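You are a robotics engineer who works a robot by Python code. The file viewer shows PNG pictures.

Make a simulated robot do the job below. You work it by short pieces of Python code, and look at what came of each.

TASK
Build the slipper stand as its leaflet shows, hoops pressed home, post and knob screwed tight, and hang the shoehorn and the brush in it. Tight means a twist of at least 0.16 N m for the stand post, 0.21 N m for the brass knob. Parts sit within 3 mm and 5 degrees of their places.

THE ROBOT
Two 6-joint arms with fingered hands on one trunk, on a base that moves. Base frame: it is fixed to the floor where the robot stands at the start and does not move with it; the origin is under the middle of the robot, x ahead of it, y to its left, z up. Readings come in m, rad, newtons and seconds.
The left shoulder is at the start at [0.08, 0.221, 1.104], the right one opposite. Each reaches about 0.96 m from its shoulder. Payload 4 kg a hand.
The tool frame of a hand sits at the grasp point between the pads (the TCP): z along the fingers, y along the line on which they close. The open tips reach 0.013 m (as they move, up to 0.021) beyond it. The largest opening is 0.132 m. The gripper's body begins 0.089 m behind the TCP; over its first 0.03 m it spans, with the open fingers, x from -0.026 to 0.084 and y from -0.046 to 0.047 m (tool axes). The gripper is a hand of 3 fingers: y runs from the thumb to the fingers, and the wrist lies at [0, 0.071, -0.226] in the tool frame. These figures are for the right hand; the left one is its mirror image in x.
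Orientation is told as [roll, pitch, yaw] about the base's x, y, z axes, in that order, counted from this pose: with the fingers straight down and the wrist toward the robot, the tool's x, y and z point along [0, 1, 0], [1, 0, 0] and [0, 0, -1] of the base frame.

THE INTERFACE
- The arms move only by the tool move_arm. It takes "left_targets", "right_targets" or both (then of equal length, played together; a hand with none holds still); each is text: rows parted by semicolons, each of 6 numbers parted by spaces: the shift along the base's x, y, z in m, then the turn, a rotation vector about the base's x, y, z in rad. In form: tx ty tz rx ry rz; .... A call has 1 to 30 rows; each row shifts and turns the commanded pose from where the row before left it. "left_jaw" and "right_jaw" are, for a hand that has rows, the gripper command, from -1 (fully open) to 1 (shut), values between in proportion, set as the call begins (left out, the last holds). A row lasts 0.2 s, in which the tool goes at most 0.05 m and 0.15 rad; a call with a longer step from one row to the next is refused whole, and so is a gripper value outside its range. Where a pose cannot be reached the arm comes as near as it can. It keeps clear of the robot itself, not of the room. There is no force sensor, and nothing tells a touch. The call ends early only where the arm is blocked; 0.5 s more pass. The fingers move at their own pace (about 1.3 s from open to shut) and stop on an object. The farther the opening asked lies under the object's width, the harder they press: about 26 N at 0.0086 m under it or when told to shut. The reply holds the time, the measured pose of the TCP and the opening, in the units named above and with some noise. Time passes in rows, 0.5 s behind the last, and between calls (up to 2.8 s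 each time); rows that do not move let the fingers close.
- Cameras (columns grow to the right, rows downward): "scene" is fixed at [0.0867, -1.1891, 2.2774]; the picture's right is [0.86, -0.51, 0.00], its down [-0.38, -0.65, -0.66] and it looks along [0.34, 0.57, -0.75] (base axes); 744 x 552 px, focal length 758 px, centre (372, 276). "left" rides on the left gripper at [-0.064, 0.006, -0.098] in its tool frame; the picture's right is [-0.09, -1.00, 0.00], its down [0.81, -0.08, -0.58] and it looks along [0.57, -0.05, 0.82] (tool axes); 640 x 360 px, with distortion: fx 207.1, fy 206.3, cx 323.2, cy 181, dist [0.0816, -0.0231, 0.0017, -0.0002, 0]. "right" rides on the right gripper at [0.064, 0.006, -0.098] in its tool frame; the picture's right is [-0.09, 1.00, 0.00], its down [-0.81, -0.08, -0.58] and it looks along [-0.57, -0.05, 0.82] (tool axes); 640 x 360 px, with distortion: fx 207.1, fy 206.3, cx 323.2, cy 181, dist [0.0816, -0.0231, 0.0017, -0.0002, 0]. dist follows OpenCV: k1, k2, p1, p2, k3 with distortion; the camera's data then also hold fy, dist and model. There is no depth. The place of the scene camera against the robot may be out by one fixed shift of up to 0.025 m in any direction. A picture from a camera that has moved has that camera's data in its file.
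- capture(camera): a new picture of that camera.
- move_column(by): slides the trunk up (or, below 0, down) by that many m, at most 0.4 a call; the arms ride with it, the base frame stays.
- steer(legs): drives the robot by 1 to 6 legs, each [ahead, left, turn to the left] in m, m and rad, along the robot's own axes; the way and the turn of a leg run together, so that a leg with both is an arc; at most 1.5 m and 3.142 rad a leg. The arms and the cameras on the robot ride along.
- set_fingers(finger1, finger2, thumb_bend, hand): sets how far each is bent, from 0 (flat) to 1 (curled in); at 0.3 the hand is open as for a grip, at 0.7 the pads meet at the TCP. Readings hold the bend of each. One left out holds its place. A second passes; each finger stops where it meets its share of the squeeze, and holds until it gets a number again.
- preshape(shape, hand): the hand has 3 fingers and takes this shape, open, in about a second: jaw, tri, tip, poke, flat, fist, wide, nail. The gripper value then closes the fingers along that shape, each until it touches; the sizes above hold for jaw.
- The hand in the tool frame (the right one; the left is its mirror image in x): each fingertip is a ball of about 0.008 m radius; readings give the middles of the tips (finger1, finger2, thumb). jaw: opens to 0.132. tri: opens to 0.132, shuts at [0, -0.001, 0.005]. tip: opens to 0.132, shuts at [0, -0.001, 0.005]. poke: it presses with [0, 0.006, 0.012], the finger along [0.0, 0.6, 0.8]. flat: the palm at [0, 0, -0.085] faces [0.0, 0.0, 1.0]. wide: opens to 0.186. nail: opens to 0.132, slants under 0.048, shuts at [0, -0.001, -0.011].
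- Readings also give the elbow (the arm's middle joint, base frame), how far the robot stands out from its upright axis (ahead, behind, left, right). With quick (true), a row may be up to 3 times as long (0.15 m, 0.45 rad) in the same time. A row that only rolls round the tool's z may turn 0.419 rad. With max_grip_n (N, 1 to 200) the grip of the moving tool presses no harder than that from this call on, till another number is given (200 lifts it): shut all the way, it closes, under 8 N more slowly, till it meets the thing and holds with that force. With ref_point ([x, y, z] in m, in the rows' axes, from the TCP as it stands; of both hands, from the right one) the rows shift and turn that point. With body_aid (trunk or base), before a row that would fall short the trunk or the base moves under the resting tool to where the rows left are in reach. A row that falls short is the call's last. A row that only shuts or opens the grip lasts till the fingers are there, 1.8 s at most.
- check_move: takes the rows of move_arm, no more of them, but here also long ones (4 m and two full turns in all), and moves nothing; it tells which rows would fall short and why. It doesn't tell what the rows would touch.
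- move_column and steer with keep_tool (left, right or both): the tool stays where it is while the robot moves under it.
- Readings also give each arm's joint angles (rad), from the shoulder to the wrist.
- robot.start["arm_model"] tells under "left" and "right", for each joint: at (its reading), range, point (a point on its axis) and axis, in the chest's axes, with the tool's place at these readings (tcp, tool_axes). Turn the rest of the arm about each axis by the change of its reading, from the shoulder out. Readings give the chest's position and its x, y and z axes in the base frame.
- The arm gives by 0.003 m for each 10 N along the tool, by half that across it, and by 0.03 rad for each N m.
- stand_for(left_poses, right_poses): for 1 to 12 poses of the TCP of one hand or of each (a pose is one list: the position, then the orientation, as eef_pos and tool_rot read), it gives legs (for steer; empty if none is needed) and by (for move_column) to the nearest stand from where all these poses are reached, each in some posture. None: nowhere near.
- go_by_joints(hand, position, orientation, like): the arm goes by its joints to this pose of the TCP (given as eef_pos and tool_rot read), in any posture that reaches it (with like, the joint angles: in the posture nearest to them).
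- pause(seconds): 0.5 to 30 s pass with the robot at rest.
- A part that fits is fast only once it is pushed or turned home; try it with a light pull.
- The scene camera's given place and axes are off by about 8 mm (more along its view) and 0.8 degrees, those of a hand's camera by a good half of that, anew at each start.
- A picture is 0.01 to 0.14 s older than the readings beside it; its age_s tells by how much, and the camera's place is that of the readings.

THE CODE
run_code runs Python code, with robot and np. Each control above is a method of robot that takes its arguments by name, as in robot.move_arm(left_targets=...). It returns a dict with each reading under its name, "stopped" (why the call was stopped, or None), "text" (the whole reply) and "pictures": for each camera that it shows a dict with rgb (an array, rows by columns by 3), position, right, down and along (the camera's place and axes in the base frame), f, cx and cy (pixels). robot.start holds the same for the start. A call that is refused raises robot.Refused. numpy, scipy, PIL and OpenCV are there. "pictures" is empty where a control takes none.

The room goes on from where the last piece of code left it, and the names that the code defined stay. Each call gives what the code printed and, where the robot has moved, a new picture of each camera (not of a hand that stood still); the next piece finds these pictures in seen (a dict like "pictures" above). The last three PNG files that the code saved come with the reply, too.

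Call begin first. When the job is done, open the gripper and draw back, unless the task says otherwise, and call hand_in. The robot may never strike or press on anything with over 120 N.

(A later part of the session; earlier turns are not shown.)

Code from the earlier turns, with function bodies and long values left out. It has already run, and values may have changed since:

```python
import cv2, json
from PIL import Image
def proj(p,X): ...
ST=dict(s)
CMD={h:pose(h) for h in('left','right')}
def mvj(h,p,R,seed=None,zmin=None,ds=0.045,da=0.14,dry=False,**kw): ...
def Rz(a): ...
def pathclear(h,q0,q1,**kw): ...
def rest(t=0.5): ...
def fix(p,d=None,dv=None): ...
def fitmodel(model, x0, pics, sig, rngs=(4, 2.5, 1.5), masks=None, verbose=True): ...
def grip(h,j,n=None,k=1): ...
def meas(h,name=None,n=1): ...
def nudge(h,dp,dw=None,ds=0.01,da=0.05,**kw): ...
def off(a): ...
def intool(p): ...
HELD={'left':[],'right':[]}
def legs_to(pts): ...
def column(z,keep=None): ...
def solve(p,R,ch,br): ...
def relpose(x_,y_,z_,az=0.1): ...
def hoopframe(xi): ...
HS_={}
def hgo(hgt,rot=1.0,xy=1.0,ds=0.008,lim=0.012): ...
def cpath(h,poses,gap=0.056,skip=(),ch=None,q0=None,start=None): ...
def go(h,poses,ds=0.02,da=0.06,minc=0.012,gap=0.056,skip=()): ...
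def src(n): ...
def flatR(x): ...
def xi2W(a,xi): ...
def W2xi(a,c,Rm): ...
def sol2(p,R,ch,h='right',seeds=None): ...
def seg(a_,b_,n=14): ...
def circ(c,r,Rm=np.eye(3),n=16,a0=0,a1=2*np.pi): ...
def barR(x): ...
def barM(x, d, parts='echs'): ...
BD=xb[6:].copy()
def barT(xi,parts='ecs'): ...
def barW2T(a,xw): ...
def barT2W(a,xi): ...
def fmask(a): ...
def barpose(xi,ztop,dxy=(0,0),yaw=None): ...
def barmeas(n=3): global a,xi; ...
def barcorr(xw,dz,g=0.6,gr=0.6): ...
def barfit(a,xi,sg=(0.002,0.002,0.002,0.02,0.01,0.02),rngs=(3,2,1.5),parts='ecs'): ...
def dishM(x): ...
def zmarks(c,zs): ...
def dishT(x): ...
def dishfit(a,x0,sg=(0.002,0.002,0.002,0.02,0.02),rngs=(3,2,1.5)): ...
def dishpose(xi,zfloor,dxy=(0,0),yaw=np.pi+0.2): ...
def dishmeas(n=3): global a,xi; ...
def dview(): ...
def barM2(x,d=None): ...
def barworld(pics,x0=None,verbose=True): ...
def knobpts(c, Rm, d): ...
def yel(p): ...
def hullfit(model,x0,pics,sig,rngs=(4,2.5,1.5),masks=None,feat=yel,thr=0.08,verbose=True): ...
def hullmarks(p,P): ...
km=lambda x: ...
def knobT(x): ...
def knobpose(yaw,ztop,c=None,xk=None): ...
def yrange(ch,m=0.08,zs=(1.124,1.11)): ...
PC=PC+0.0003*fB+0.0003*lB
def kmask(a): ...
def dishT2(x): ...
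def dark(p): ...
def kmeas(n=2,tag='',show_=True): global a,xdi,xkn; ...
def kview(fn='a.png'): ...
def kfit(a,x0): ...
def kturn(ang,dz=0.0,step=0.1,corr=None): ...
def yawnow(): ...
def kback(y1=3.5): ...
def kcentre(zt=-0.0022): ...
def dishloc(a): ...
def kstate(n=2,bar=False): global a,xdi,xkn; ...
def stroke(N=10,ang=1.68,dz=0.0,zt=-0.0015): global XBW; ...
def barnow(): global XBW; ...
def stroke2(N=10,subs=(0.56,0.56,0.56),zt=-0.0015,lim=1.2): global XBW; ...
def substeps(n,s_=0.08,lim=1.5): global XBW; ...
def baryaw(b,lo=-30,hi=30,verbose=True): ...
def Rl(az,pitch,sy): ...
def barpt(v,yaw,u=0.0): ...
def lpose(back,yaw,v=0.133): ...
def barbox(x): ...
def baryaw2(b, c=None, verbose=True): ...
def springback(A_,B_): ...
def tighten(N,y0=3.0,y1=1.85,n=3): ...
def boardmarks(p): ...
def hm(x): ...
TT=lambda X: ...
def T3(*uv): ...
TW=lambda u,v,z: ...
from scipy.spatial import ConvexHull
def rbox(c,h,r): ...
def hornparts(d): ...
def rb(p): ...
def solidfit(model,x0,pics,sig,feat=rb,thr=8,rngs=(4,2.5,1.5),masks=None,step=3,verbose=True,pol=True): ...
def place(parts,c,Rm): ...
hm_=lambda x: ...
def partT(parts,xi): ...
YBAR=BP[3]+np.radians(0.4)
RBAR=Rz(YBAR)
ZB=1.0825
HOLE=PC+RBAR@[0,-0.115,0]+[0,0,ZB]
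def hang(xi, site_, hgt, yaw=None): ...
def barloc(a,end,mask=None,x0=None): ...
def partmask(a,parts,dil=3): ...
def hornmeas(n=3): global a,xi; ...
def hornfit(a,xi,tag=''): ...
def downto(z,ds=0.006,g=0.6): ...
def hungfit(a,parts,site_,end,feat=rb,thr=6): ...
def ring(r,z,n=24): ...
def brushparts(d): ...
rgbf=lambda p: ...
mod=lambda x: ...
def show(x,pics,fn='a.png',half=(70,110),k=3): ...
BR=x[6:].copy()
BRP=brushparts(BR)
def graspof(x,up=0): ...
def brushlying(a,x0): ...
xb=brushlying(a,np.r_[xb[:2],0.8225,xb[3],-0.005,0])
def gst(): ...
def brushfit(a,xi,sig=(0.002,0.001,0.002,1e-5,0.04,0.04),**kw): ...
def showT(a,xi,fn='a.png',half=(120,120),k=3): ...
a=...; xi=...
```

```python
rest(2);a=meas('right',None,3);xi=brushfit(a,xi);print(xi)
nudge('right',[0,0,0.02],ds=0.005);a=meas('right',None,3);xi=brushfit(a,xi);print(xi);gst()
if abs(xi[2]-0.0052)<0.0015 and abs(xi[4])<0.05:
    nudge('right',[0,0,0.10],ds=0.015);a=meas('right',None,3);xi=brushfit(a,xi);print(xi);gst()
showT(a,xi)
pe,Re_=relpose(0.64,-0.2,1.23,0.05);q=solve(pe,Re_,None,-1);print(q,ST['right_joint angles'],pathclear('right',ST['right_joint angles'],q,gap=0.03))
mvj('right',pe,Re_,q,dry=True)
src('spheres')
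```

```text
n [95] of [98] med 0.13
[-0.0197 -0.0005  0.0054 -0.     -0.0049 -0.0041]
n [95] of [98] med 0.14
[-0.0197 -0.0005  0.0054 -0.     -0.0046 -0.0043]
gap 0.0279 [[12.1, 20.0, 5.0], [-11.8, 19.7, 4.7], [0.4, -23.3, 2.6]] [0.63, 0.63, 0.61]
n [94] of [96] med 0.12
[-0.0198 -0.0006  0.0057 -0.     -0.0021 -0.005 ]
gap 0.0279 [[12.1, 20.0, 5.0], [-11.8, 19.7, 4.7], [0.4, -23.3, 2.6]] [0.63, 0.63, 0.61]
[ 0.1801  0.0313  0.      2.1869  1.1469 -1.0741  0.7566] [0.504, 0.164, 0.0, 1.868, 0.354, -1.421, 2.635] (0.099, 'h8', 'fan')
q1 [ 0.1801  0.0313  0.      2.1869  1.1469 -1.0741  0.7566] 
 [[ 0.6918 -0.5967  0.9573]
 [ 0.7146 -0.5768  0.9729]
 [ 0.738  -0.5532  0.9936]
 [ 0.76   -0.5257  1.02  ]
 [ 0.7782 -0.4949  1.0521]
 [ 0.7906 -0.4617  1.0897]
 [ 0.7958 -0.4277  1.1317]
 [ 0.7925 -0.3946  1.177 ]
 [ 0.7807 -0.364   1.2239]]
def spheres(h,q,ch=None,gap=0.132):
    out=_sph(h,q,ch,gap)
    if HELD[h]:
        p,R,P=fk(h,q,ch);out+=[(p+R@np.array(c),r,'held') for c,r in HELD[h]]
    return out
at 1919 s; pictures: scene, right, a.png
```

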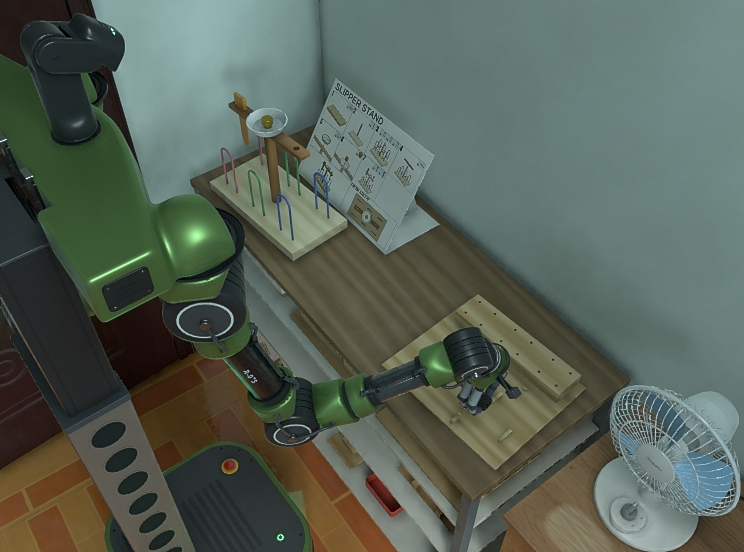

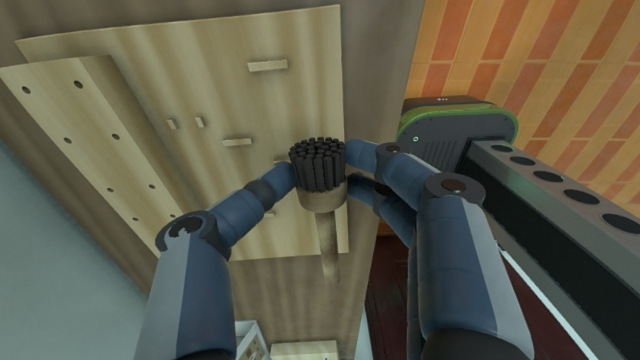

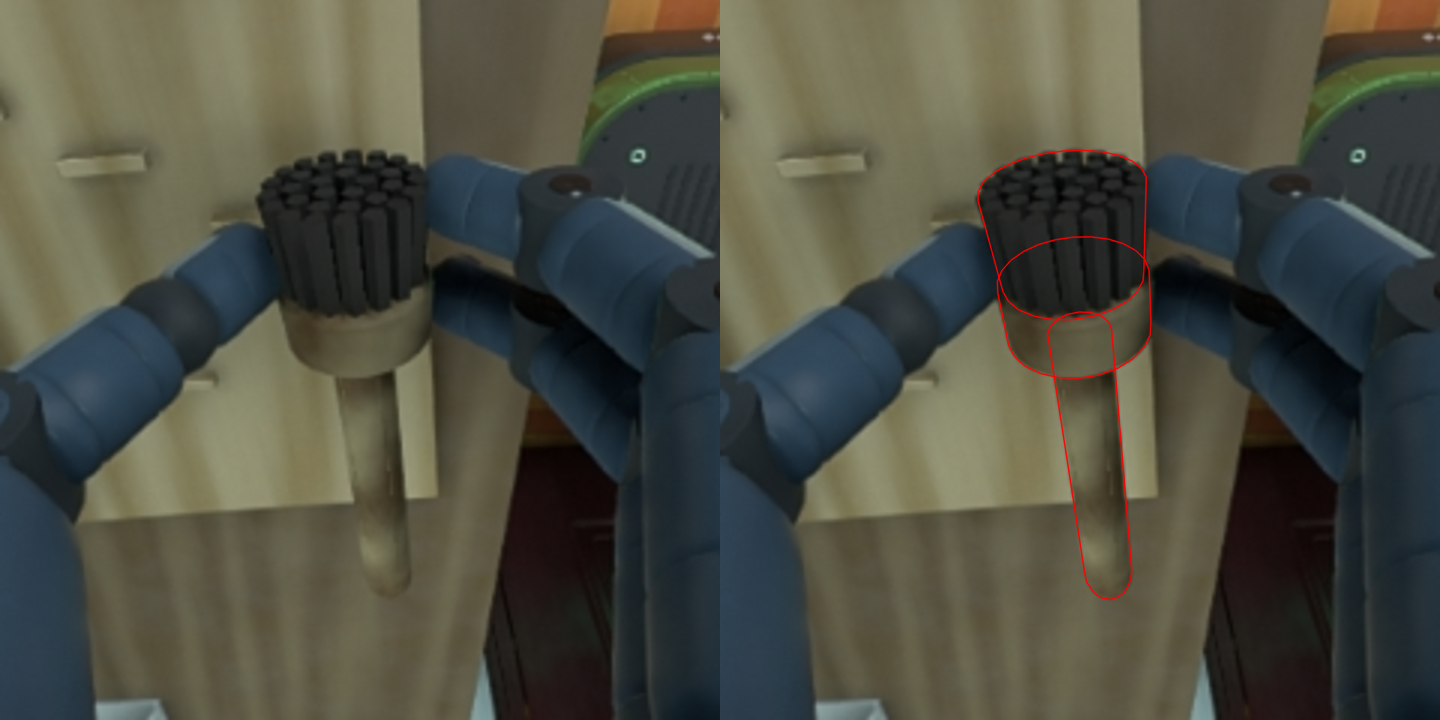

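```python
A0=a
for i in range(3):
    rest(2);a=meas('right',None,3);xi=brushfit(a,xi,verbose=False);print(ST.get('time'),(xi*1000).round(2))
def flow(A,B,box):
    f=lambda p:cv2.cvtColor(np.asarray(p['rgb']).astype(np.uint8),cv2.COLOR_RGB2GRAY).astype(np.float32)
    t=f(A)[box[1]:box[3],box[0]:box[2]];w=np.array([[1,0,box[0]],[0,1,box[1]]],np.float32)
    cc,w=cv2.findTransformECC(t,f(B),w,cv2.MOTION_TRANSLATION,(3,100,1e-6),None,3);return (w[:,2]-box[:2]).round(2),round(cc,3)
print(flow(A0,a,(300,145,338,200)))
gst()
```

```text
1921.5 [-19.87  -0.64   5.8   -0.    -1.96  -5.84]
1924.0 [-19.89  -0.65   5.82  -0.    -2.19  -5.95]
1926.5 [-19.88  -0.64   5.81  -0.    -1.9   -5.98]
(array([-0.2,  0. ]), 0.997)
gap 0.0279 [[12.1, 20.0, 5.0], [-11.8, 19.7, 4.7], [0.4, -23.3, 2.6]] [0.63, 0.63, 0.61]
at 1927 s; pictures: scene
```

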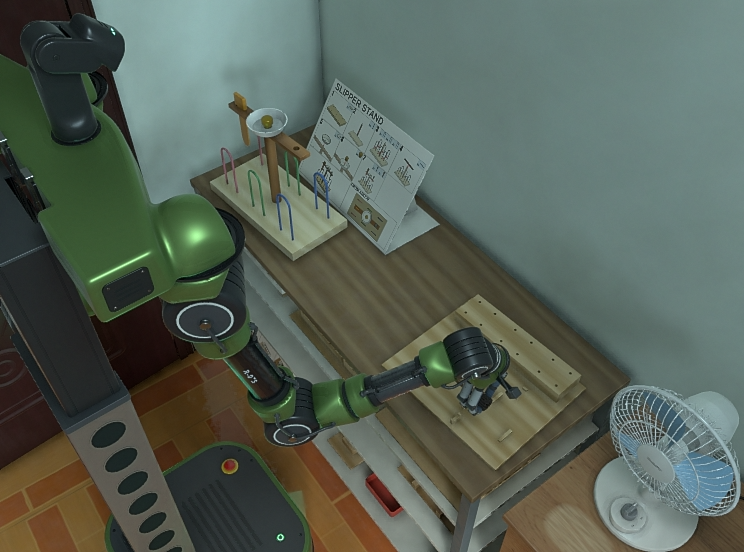

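```python
HELD['right']=[((-0.02-0.02*i,0,0.005),0.008) for i in range(6)]
print(pathclear('right',ST['right_joint angles'],q,gap=0.03))
mvj('right',pe,Re_,q,ds=0.025,da=0.08)
a=meas('right',None,3);xi=brushfit(a,xi);print((xi*1000).round(2));gst();showT(a,xi);print(ST['right_joint angles'],off(a))
```

```text
(0.099, 'h8', 'fan')
n [95] of [97] med 0.21
[-19.8   -1.1    5.65  -0.    15.75  -9.88]
gap 0.0272 [[11.9, 19.2, 4.8], [-11.8, 19.7, 4.7], [-0.8, -22.6, 4.0]] [0.63, 0.63, 0.61]
[0.18, 0.033, 0.0, 2.183, 1.15, -1.073, 0.756] (array([ 0.9,  1.2, -0.2]), array([ 0.2, -0.4,  2.9]))
at 1933 s; pictures: scene, right, a.png
```

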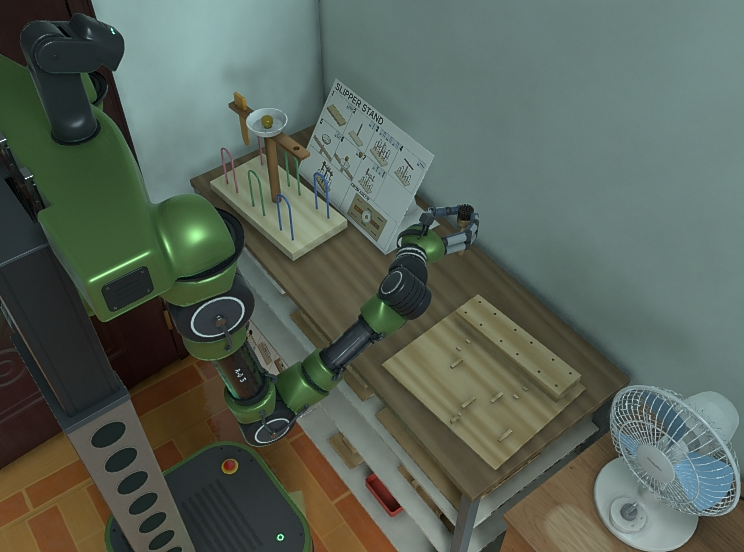

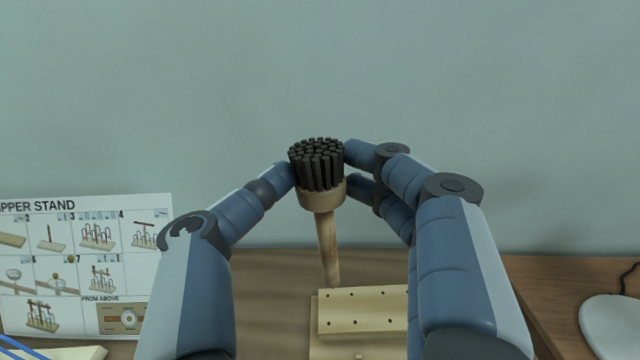

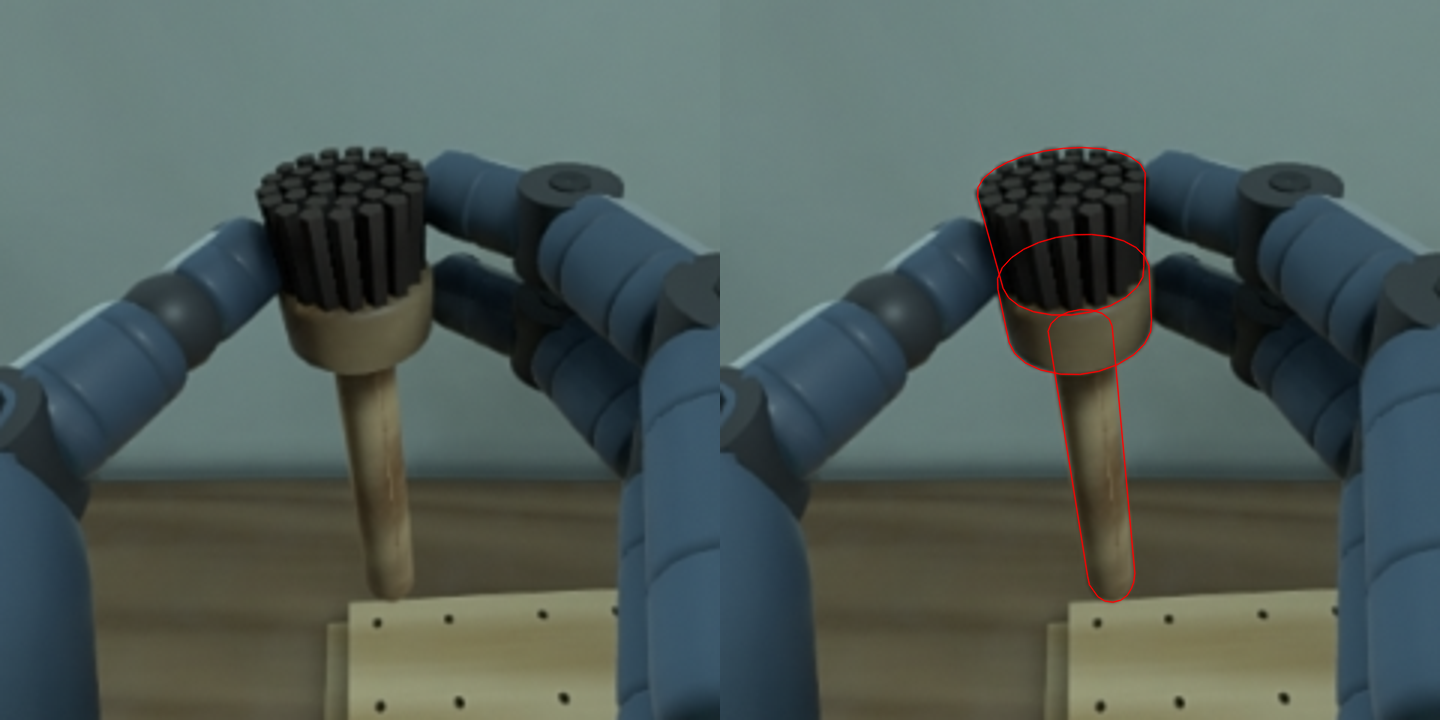

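```python
p,R=CMD['right'];go('right',[(p+[0.06,0,0.13],R)],0.025,0.06,gap=0.03)
a=meas('right',None,4)
for ft,th in ((rgbf,5),(rb,4)):
    x_=solidfit(lambda x:partT(BRP,x),xi,[intool(a)],(0.002,0.001,0.002,1e-5,0.04,0.04),feat=ft,thr=th,rngs=(3,2,1.5),masks=[fmask(a)])
    c,Rm=hoopframe(x_);print((x_*1000).round(2),'tip',((c-BR[6]*Rm[:,2])*1000).round(2))
xi=brushfit(a,xi);showT(a,xi);gst()
```

```text
n [92] of [95] med 0.24
[-19.93  -0.77   6.11  -0.     4.82 -10.  ] tip [-120.27    0.24    5.63]
n [94] of [95] med 0.11
[-20.08  -0.89   6.44  -0.     6.4   -8.67] tip [-120.42   -0.02    5.8 ]
n [92] of [95] med 0.24
gap 0.0272 [[11.8, 20.1, 4.3], [-11.8, 19.7, 4.7], [-0.8, -22.6, 4.0]] [0.63, 0.63, 0.61]
at 1936 s; pictures: scene, right, a.png
```

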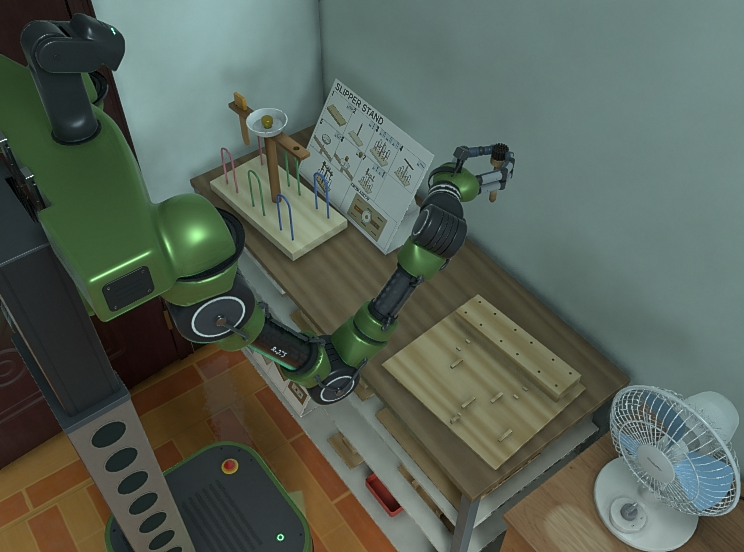

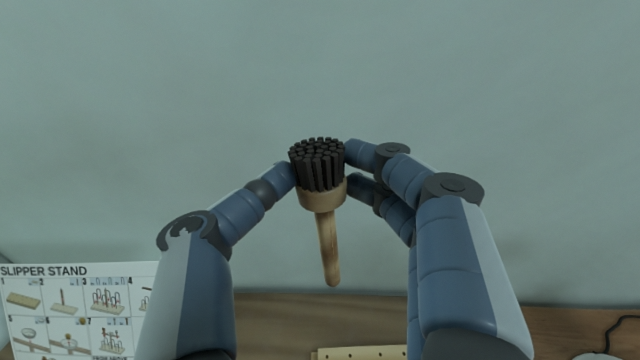

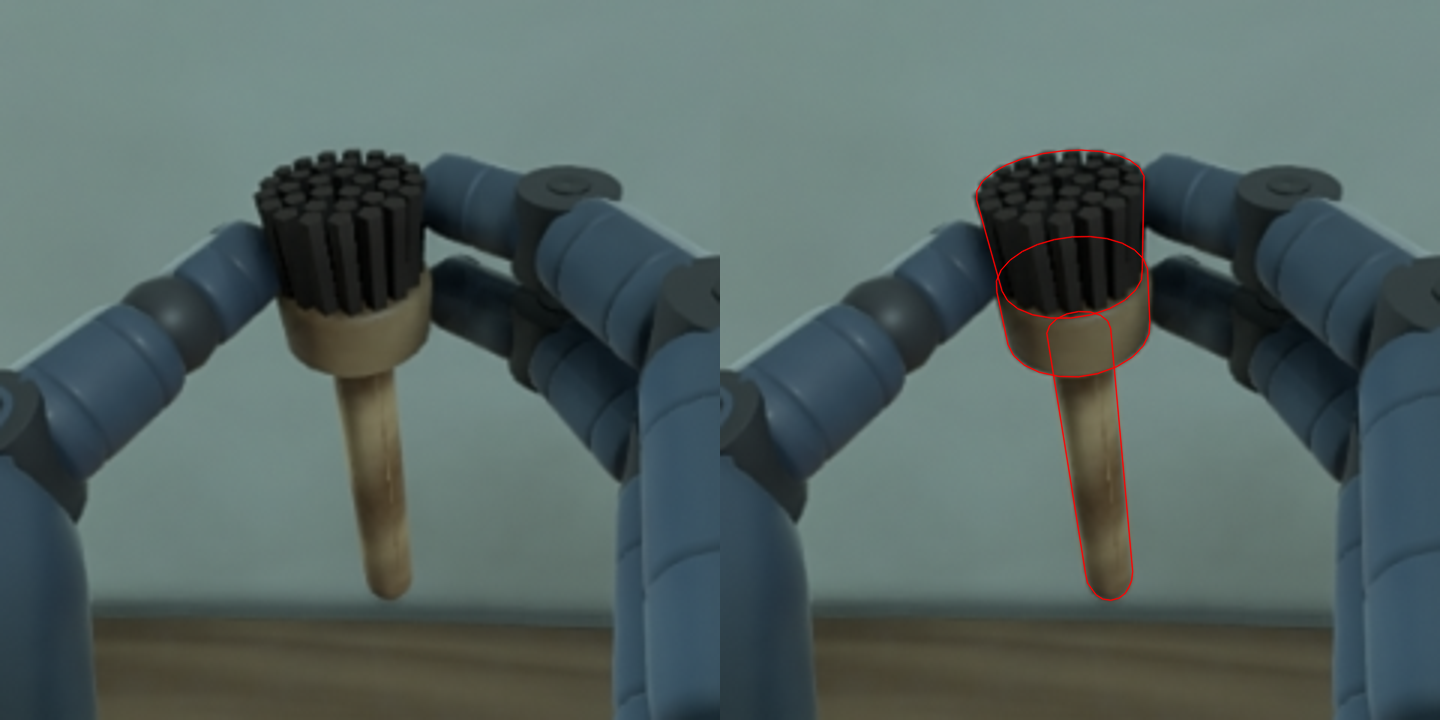

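```python
XIB=np.array([-0.0199,-0.0008,0.0060,0,0.005,-0.009]);xi=XIB.copy();AB0=a
pe,Re_=relpose(0.64,-0.2,1.23,0.05);go('right',[(pe,Re_)],0.025,0.06,gap=0.03)
column(1.36,'right')
legs_to([(-0.08,0.085)])
a=meas('right',None,2);x_=brushfit(a,xi);print((x_*1000).round(1));gst();print(ST['right_joint angles'],a['tp'],ST['chest position'])
for dy in (0,0.1,0.2):
    P1=hang(xi,HOLE,0.125,YBAR+dy);P2=hang(xi,HOLE,0.004,YBAR+dy)
    print(dy,cpath('right',[P1],0.03),cpath('right',[P1,P2],0.04,skip=('bar',)))
```

```text
base [-0.0801, 0.0814, 0.145] [0.66, 0.29, 0.294, 0.348]
n [95] of [95] med 0.14
[-20.   -0.8   6.3  -0.    6.7 -10.4]
gap 0.0272 [[11.8, 20.1, 4.3], [-11.8, 19.7, 4.7], [-0.8, -22.6, 4.0]] [0.63, 0.63, 0.61]
[0.18, 0.143, 0.0, 2.276, 1.061, -1.164, 0.955] [ 0.5822 -0.0256  1.2304] [-0.0805, 0.08, 1.3639]
0 {'ok': True, 'clear': (0.017, 'held', 'bar'), 'marg': 0.07, 'dq': 0.04, 'q': array([-0.24,  0.35,  0.  ,  1.95,  0.74, -0.87,  1.05])} {'ok': True, 'clear': (-0.001, 'h4', 'dish'), 'marg': 0.07, 'dq': 0.05, 'q': array([-0.24,  0.21,  0.  ,  1.76,  1.  , -0.66,  0.69])}
0.1 {'ok': True, 'clear': (0.017, 'held', 'bar'), 'marg': 0.07, 'dq': 0.04, 'q': array([-0.19,  0.36,  0.  ,  1.93,  0.9 , -0.95,  0.95])} {'ok': True, 'clear': (0.004, 'h4', 'dish'), 'marg': 0.07, 'dq': 0.05, 'q': array([-0.19,  0.22,  0.  ,  1.75,  1.15, -0.78,  0.58])}
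0.2 {'ok': True, 'clear': (0.017, 'held', 'bar'), 'marg': 0.08, 'dq': 0.03, 'q': array([-0.14,  0.38,  0.  ,  1.9 ,  1.05, -1.04,  0.86])} {'ok': True, 'clear': (0.009, 'h4', 'dish'), 'marg': 0.08, 'dq': 0.04, 'q': array([-0.14,  0.25,  0.  ,  1.71,  1.25, -0.9 ,  0.5 ])}
at 1943 s; pictures: scene, right, left
```

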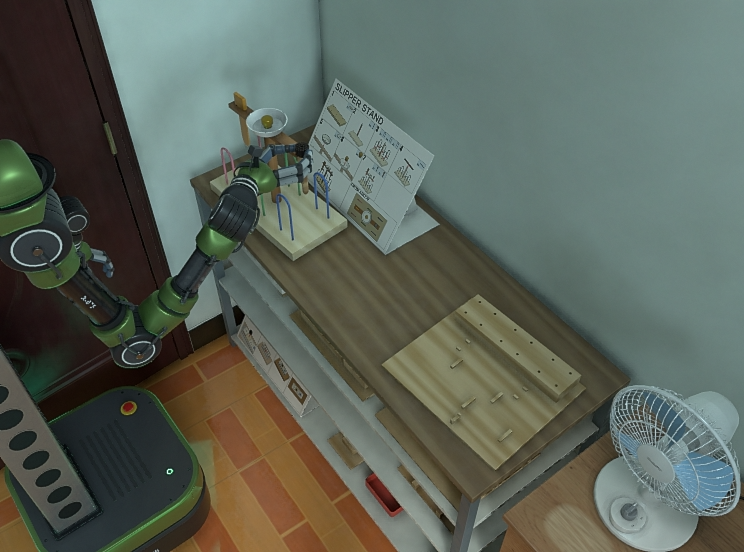

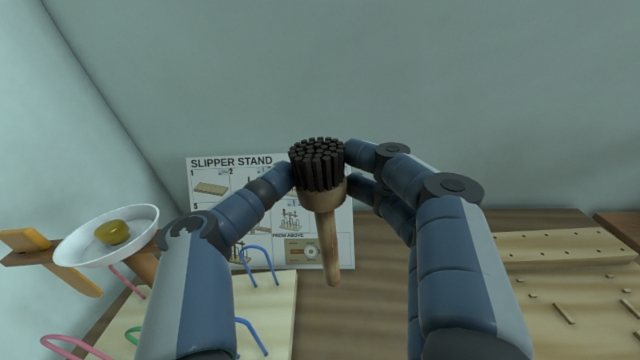

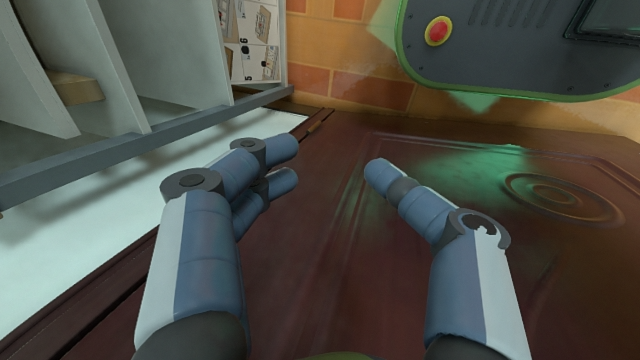

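```python
DY=0.15
go('right',[hang(xi,HOLE,0.125,YBAR+DY)],0.02,0.05,gap=0.03)
def brushmeas(n=3,fn='a.png'):
    global a
    a=meas('right',None,n);xb_,m=barloc(a,-1,fmask(a)|partmask(a,partT(BRP,xi),2))
    st=xb_[:3]+Rz(xb_[3])@[0,BD[3],0];c,Rm=xi2W(a,xi);tip=c-BR[6]*Rm[:,2];w=np.cross(Rm[:,2],[0,0,1.])
    at=c+(st[2]-c[2])/Rm[2,2]*Rm[:,2] if tip[2]<st[2] else tip
    print('   at-hole',(RBAR.T@(at-st)*1000).round(1),'head-hole',(RBAR.T@(c-st)*1000).round(1),'rot err',(RBAR.T@w*1000).round(0),'hole',(RBAR.T@(st-HOLE)*1000).round(1),'baryaw',round(np.degrees(xb_[3]-YBAR),2),'off',off(a)[0])
    a['mp']=a['tp'];HS_.update(tip=at,st=st,w=w,ar=a,m=m,c=c)
    if fn:
        pf=fix(a);box=(220,120,440,340);k=4
        im=np.array(Image.fromarray(np.asarray(a['rgb'])).crop(box).resize((220*k,220*k),Image.BICUBIC));im0=im.copy()
        cv=lambda uv:(((uv+0.5-box[:2])*k-0.5)*16).round().astype(np.int32)
        for q in partT(BRP,xi):
            uv=proj(intool(a),q);cv2.polylines(im,[cv(uv[ConvexHull(uv).vertices])],True,(255,0,0),1,cv2.LINE_AA,4)
        for P,T,r in m: cv2.polylines(im,[cv(proj(pf,P))],False,(0,255,0),1,cv2.LINE_AA,4)
        Image.fromarray(np.hstack([im0,im])).save(fn)
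    return RBAR.T@(at-st),w
brushmeas()
```

```text
at-hole [-2.1  0.5 26.5] head-hole [ -1.7   0.4 126.8] rot err [-1. -3.  0.] hole [ 1.1 -0.9 -1.4] baryaw 0.1 off [-0.3 -0.5  0.3]
at 1947 s; pictures: scene, right, a.png
```

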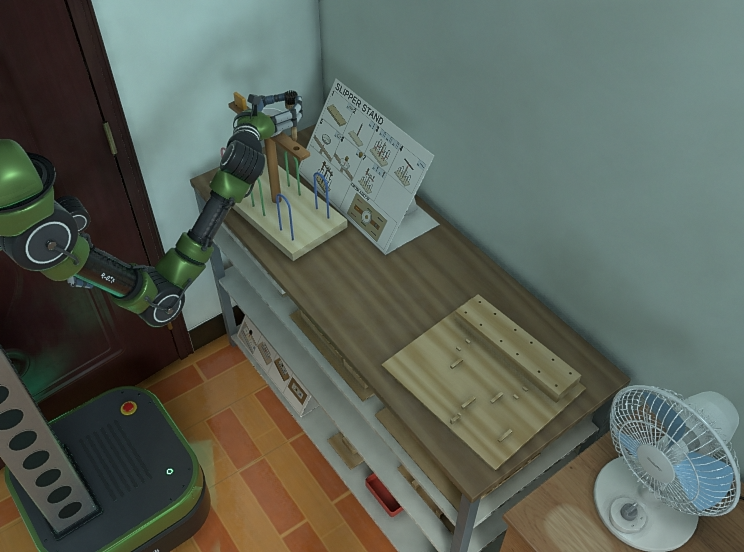

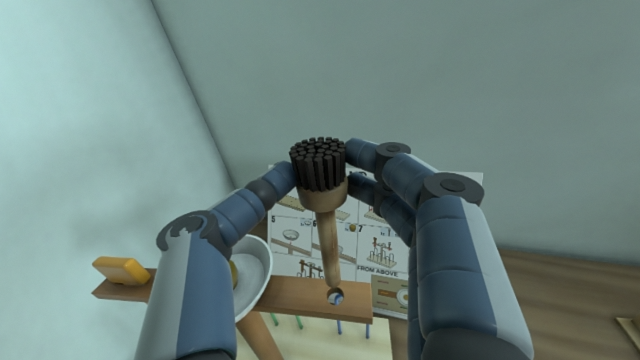

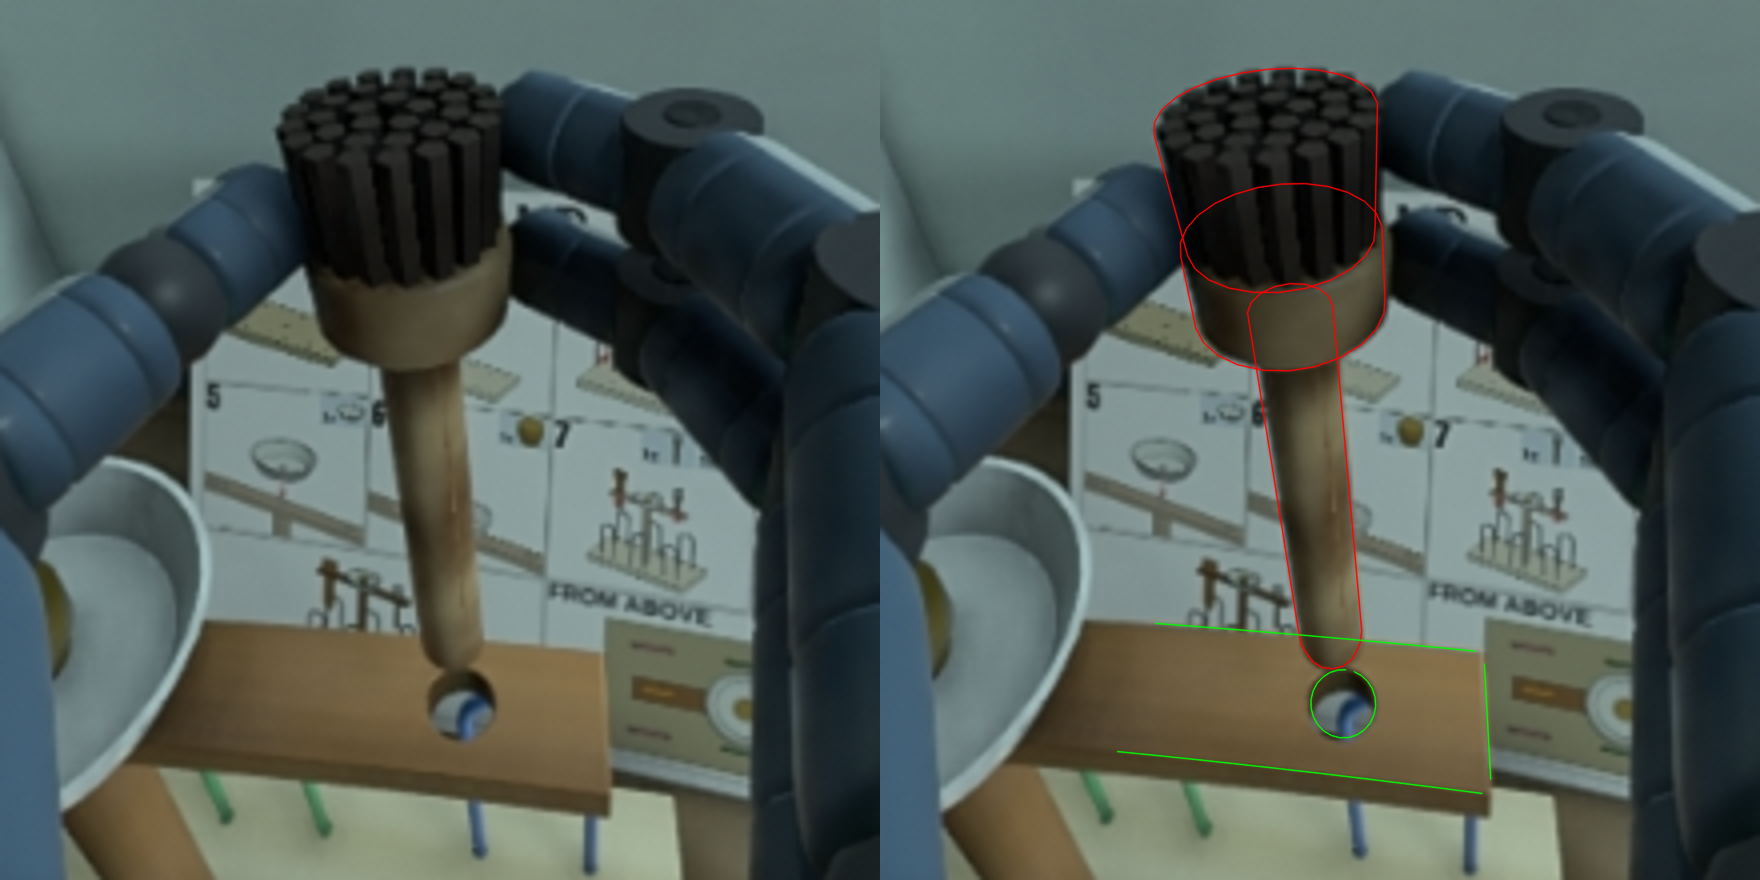

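```python
hgo(0.008,rot=0.5,xy=0.7,ds=0.006);brushmeas()
```

```text
at-hole [-1.7 -0.6  8.9] head-hole [ -1.4  -0.8 109.3] rot err [-2. -3.  0.] hole [ 2.5 -1.6 -2.1] baryaw 0.04 off [ 0.4 -2.   0.7]
at 1949 s; pictures: scene, right, a.png
```

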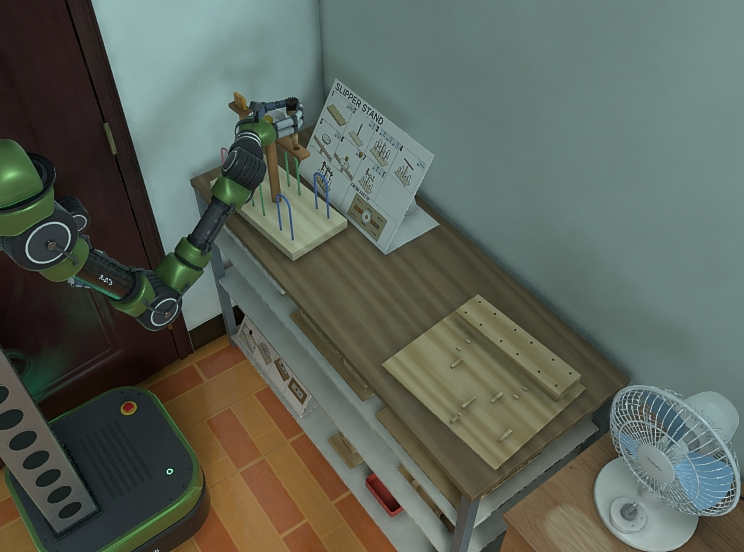

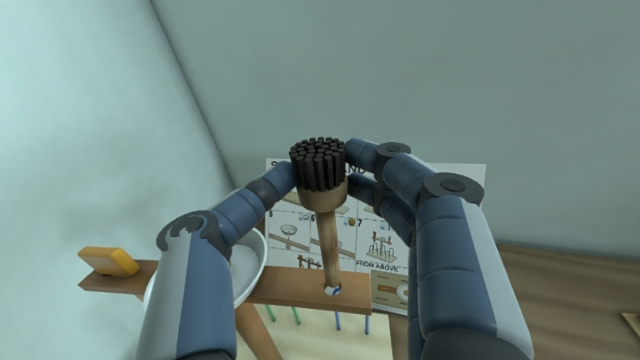

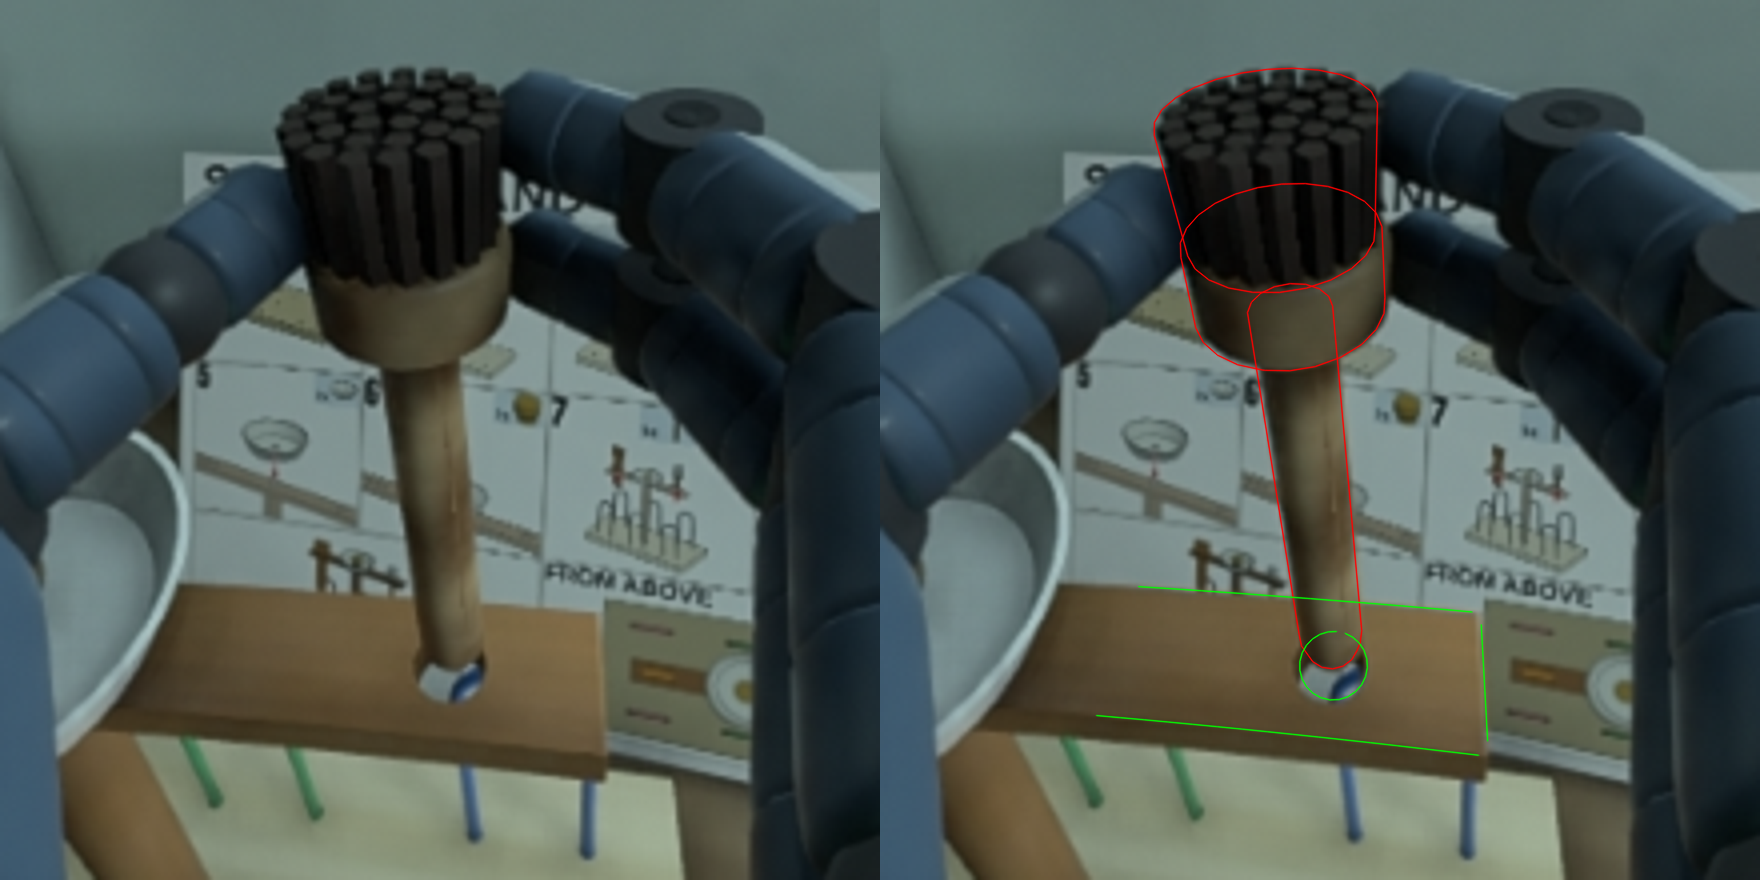

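```python
XIB0=brushfit(AB0,XIB,verbose=False)
def holeloc(a,mask,sz=0.00005):
    def mod(x):
        R=Rz(x[3]);P=lambda u,v:np.array(x[:3])+R@[u,v,0]
        return [seg(P(0.016+x[4],-0.075),P(0.016+x[4],-0.148),16),seg(P(-0.016-x[4],-0.075),P(-0.016-x[4],-0.148),16),seg(P(-0.013,-0.15-x[5]),P(0.013,-0.15-x[5]),6),circ(P(0,BD[3]),BD[2]+x[6],R,40)]
    x=fitmodel(mod,np.r_[PC[:2],ZB,YBAR,0,0,0],[fix(a)],[0.002,0.002,sz,0.003,0.0005,0.001,0.0003],rngs=(2.5,1.5),masks=[mask],verbose=False);return x,mod(x)
def brushmeas(n=3,fn='a.png',new=True):
    global a,xi
    if new:a=meas('right',None,n)
    sh=flow(AB0,a,(305,148,335,205))[0]
    b=dict(a);b['rgb']=cv2.warpAffine(np.asarray(a['rgb']).astype(np.uint8),np.array([[1,0,-sh[0]],[0,1,-sh[1]]],np.float32),(640,360),flags=cv2.INTER_CUBIC,borderMode=cv2.BORDER_REPLICATE);a=b
    xi=XIB0.copy()
    xb_,m=holeloc(a,fmask(a)|partmask(a,partT(BRP,xi),2))
    st=xb_[:3]+Rz(xb_[3])@[0,BD[3],0];c,Rm=xi2W(a,xi);tip=c-BR[6]*Rm[:,2];w=np.cross(Rm[:,2],[0,0,1.])
    at=c+(st[2]-c[2])/Rm[2,2]*Rm[:,2] if tip[2]<st[2] else tip
    print('sh',sh,'at-hole',(RBAR.T@(at-st)*1000).round(1),'head-hole',(RBAR.T@(c-st)*1000).round(1),'rot err',(RBAR.T@w*1000).round(0),'hole',(RBAR.T@(st-HOLE)*1000).round(1),'baryaw',round(np.degrees(xb_[3]-YBAR),2),(xb_[4:]*1000).round(2),'off',off(a)[0])
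    a['mp']=a['tp'];HS_.update(tip=at,st=st,w=w,ar=a,m=m,c=c)
    if fn:
        pf=fix(a);box=(220,120,440,340);k=4
        im=np.array(Image.fromarray(np.asarray(a['rgb'])).crop(box).resize((220*k,220*k),Image.BICUBIC));im0=im.copy()
        cv=lambda uv:(((uv+0.5-box[:2])*k-0.5)*16).round().astype(np.int32)
        for q in partT(BRP,xi):
            uv=proj(intool(a),q);cv2.polylines(im,[cv(uv[ConvexHull(uv).vertices])],True,(255,0,0),1,cv2.LINE_AA,4)
        for P,T,r in m: cv2.polylines(im,[cv(proj(pf,P))],False,(0,255,0),1,cv2.LINE_AA,4)
        Image.fromarray(np.hstack([im0,im])).save(fn)
    return RBAR.T@(at-st),w
print(XIB0);brushmeas();brushmeas()
```

```text
[-0.0199 -0.0008  0.0061 -0.      0.0048 -0.01  ]
sh [ 1.69 -0.26] at-hole [-0.  -2.8  6.9] head-hole [  0.2  -2.8 107.3] rot err [-1. -2.  0.] hole [1.  0.4 0. ] baryaw -0.01 [-0.31  0.61  0.41] off [ 0.4 -2.   0.8]
sh [ 1.72 -0.26] at-hole [ 0.  -2.8  6.9] head-hole [  0.2  -2.8 107.3] rot err [-1. -2.  0.] hole [1.  0.4 0. ] baryaw -0.01 [-0.3   0.57  0.39] off [ 0.4 -2.   0.8]
at 1950 s; pictures: scene, a.png
```

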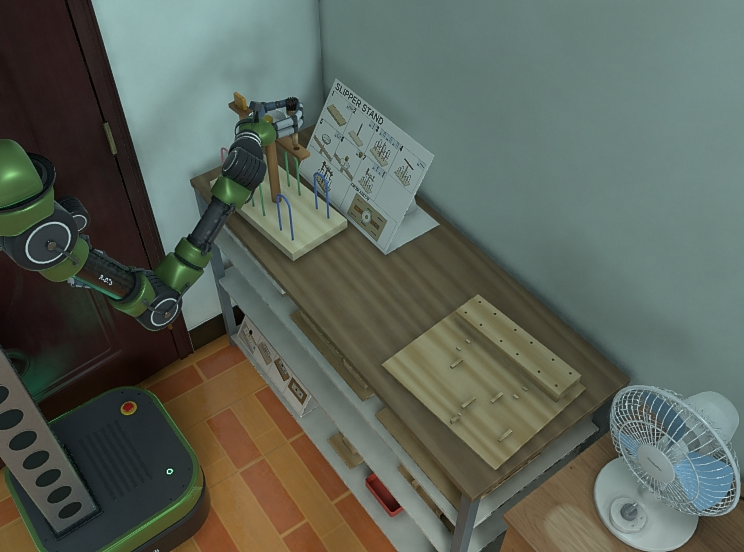

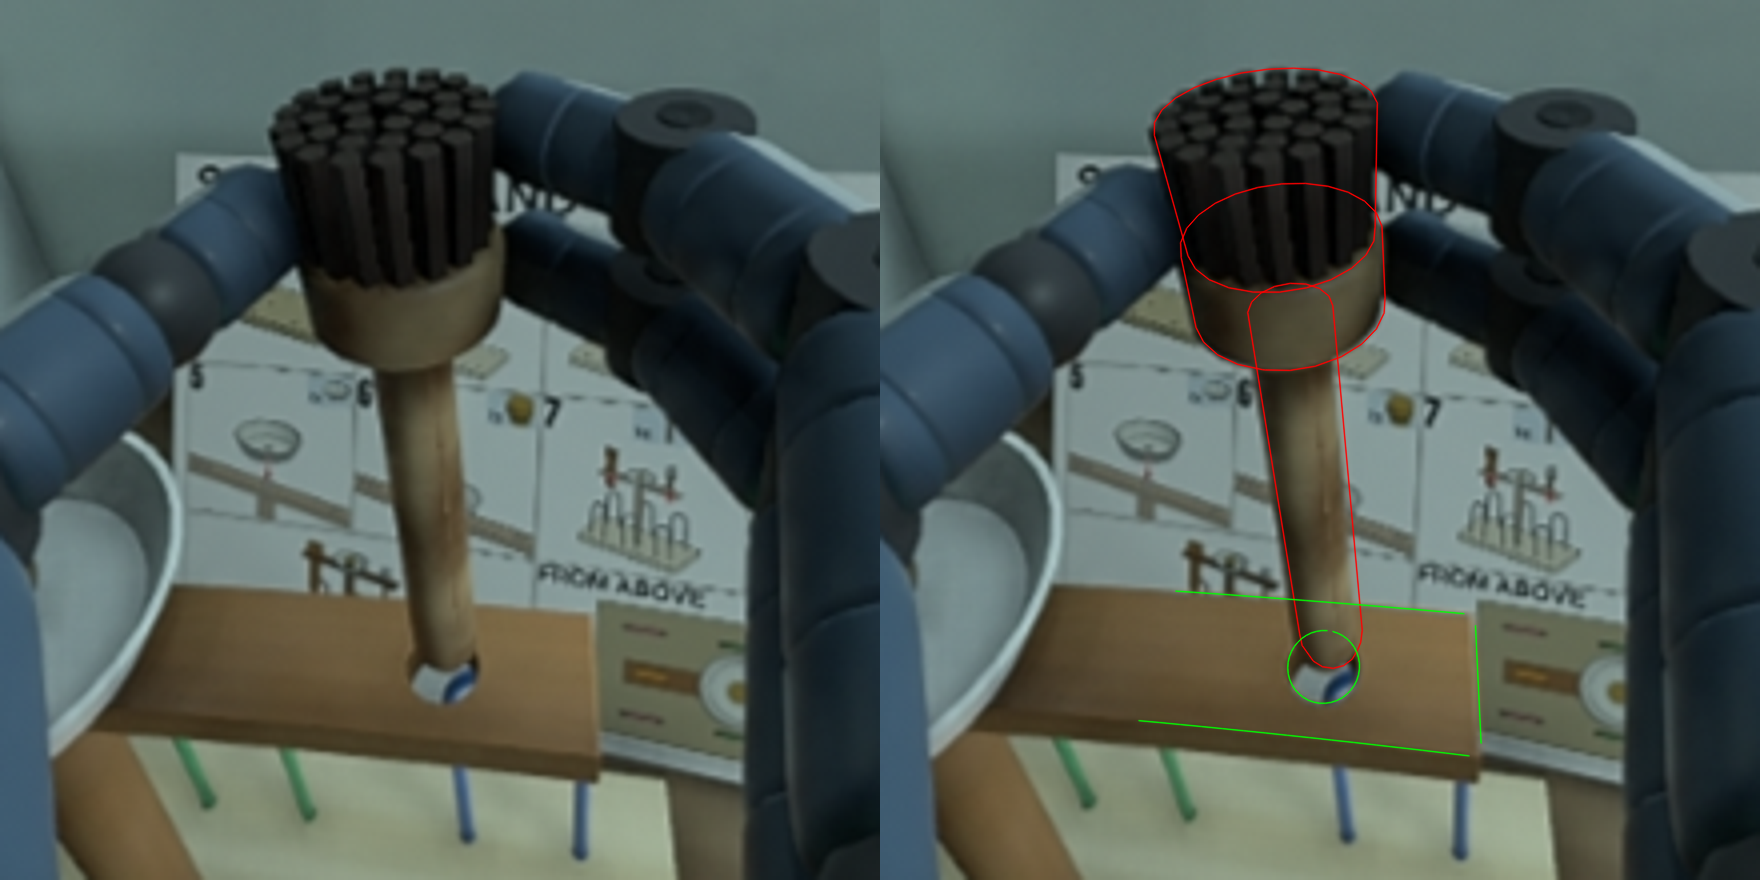

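```python
def brushmeas(n=3,fn='a.png',new=True,sig=(0.0004,0.001,0.0005,1e-5,0.006,0.012)):
    global a,xi
    if new:a=meas('right',None,n)
    # mask what lies under the bar's top once the handle is through it
    c,Rm=xi2W(a,XIB0);mk=fmask(a).copy()
    if (c-BR[6]*Rm[:,2])[2]<ZB+0.002:
        mk|=partmask(a,[(np.array([np.r_[PC[:2],0]+RBAR@[u,v,0]+[0,0,w] for u in(-0.017,0.003) for v in(-0.07,-0.152) for w in(ZB,ZB-0.014)])-a['tp'])@a['tR']],1)
    xi=solidfit(lambda x:partT(BRP,x),XIB0,[intool(a)],sig,feat=rgbf,thr=6,rngs=(3,2,1.5),masks=[mk],verbose=False)
    xb_,m=holeloc(a,fmask(a)|partmask(a,partT(BRP,xi),2))
    st=xb_[:3]+Rz(xb_[3])@[0,BD[3],0];c,Rm=xi2W(a,xi);tip=c-BR[6]*Rm[:,2];w=np.cross(Rm[:,2],[0,0,1.])
    at=c+(st[2]-c[2])/Rm[2,2]*Rm[:,2] if tip[2]<st[2] else tip
    print('dxi',((xi-XIB0)*1000).round(1),'at-hole',(RBAR.T@(at-st)*1000).round(1),'head-hole',(RBAR.T@(c-st)*1000).round(1),'rot err',(RBAR.T@w*1000).round(0),'hole',(RBAR.T@(st-HOLE)*1000).round(1),'baryaw',round(np.degrees(xb_[3]-YBAR),2),'off',off(a)[0])
    a['mp']=a['tp'];HS_.update(tip=at,st=st,w=w,ar=a,m=m,c=c)
    if fn:
        pf=fix(a);box=(220,120,440,340);k=4
        im=np.array(Image.fromarray(np.asarray(a['rgb'])).crop(box).resize((220*k,220*k),Image.BICUBIC));im0=im.copy()
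        cv=lambda uv:(((uv+0.5-box[:2])*k-0.5)*16).round().astype(np.int32)
        for q in partT(BRP,xi):
            uv=proj(intool(a),q);cv2.polylines(im,[cv(uv[ConvexHull(uv).vertices])],True,(255,0,0),1,cv2.LINE_AA,4)
        for P,T,r in m: cv2.polylines(im,[cv(proj(pf,P))],False,(0,255,0),1,cv2.LINE_AA,4)
        Image.fromarray(np.hstack([im0,im])).save(fn)
    return RBAR.T@(at-st),w
e,w=brushmeas()
nudge('right',RBAR@[-0.6*e[0]+0.0003,-0.6*e[1],-0.005],ds=0.003);e,w=brushmeas()
```

```text
dxi [-0.   0.5 -0.  -0.   6.7  4.7] at-hole [-1.  -1.4  6.9] head-hole [ -0.1  -1.8 107.2] rot err [ -4. -10.   0.] hole [ 1.3 -1.2  0. ] baryaw 0.0 off [ 0.4 -2.   0.8]
dxi [-0.   0.5  0.1 -0.   0.5  4.9] at-hole [ 0.1 -0.4  1.6] head-hole [  0.6  -1.  101.9] rot err [-6. -5.  0.] hole [ 0.5 -0.1  0. ] baryaw -0.05 off [-0.9 -1.4  0.5]
at 1952 s; pictures: scene, right, a.png
```

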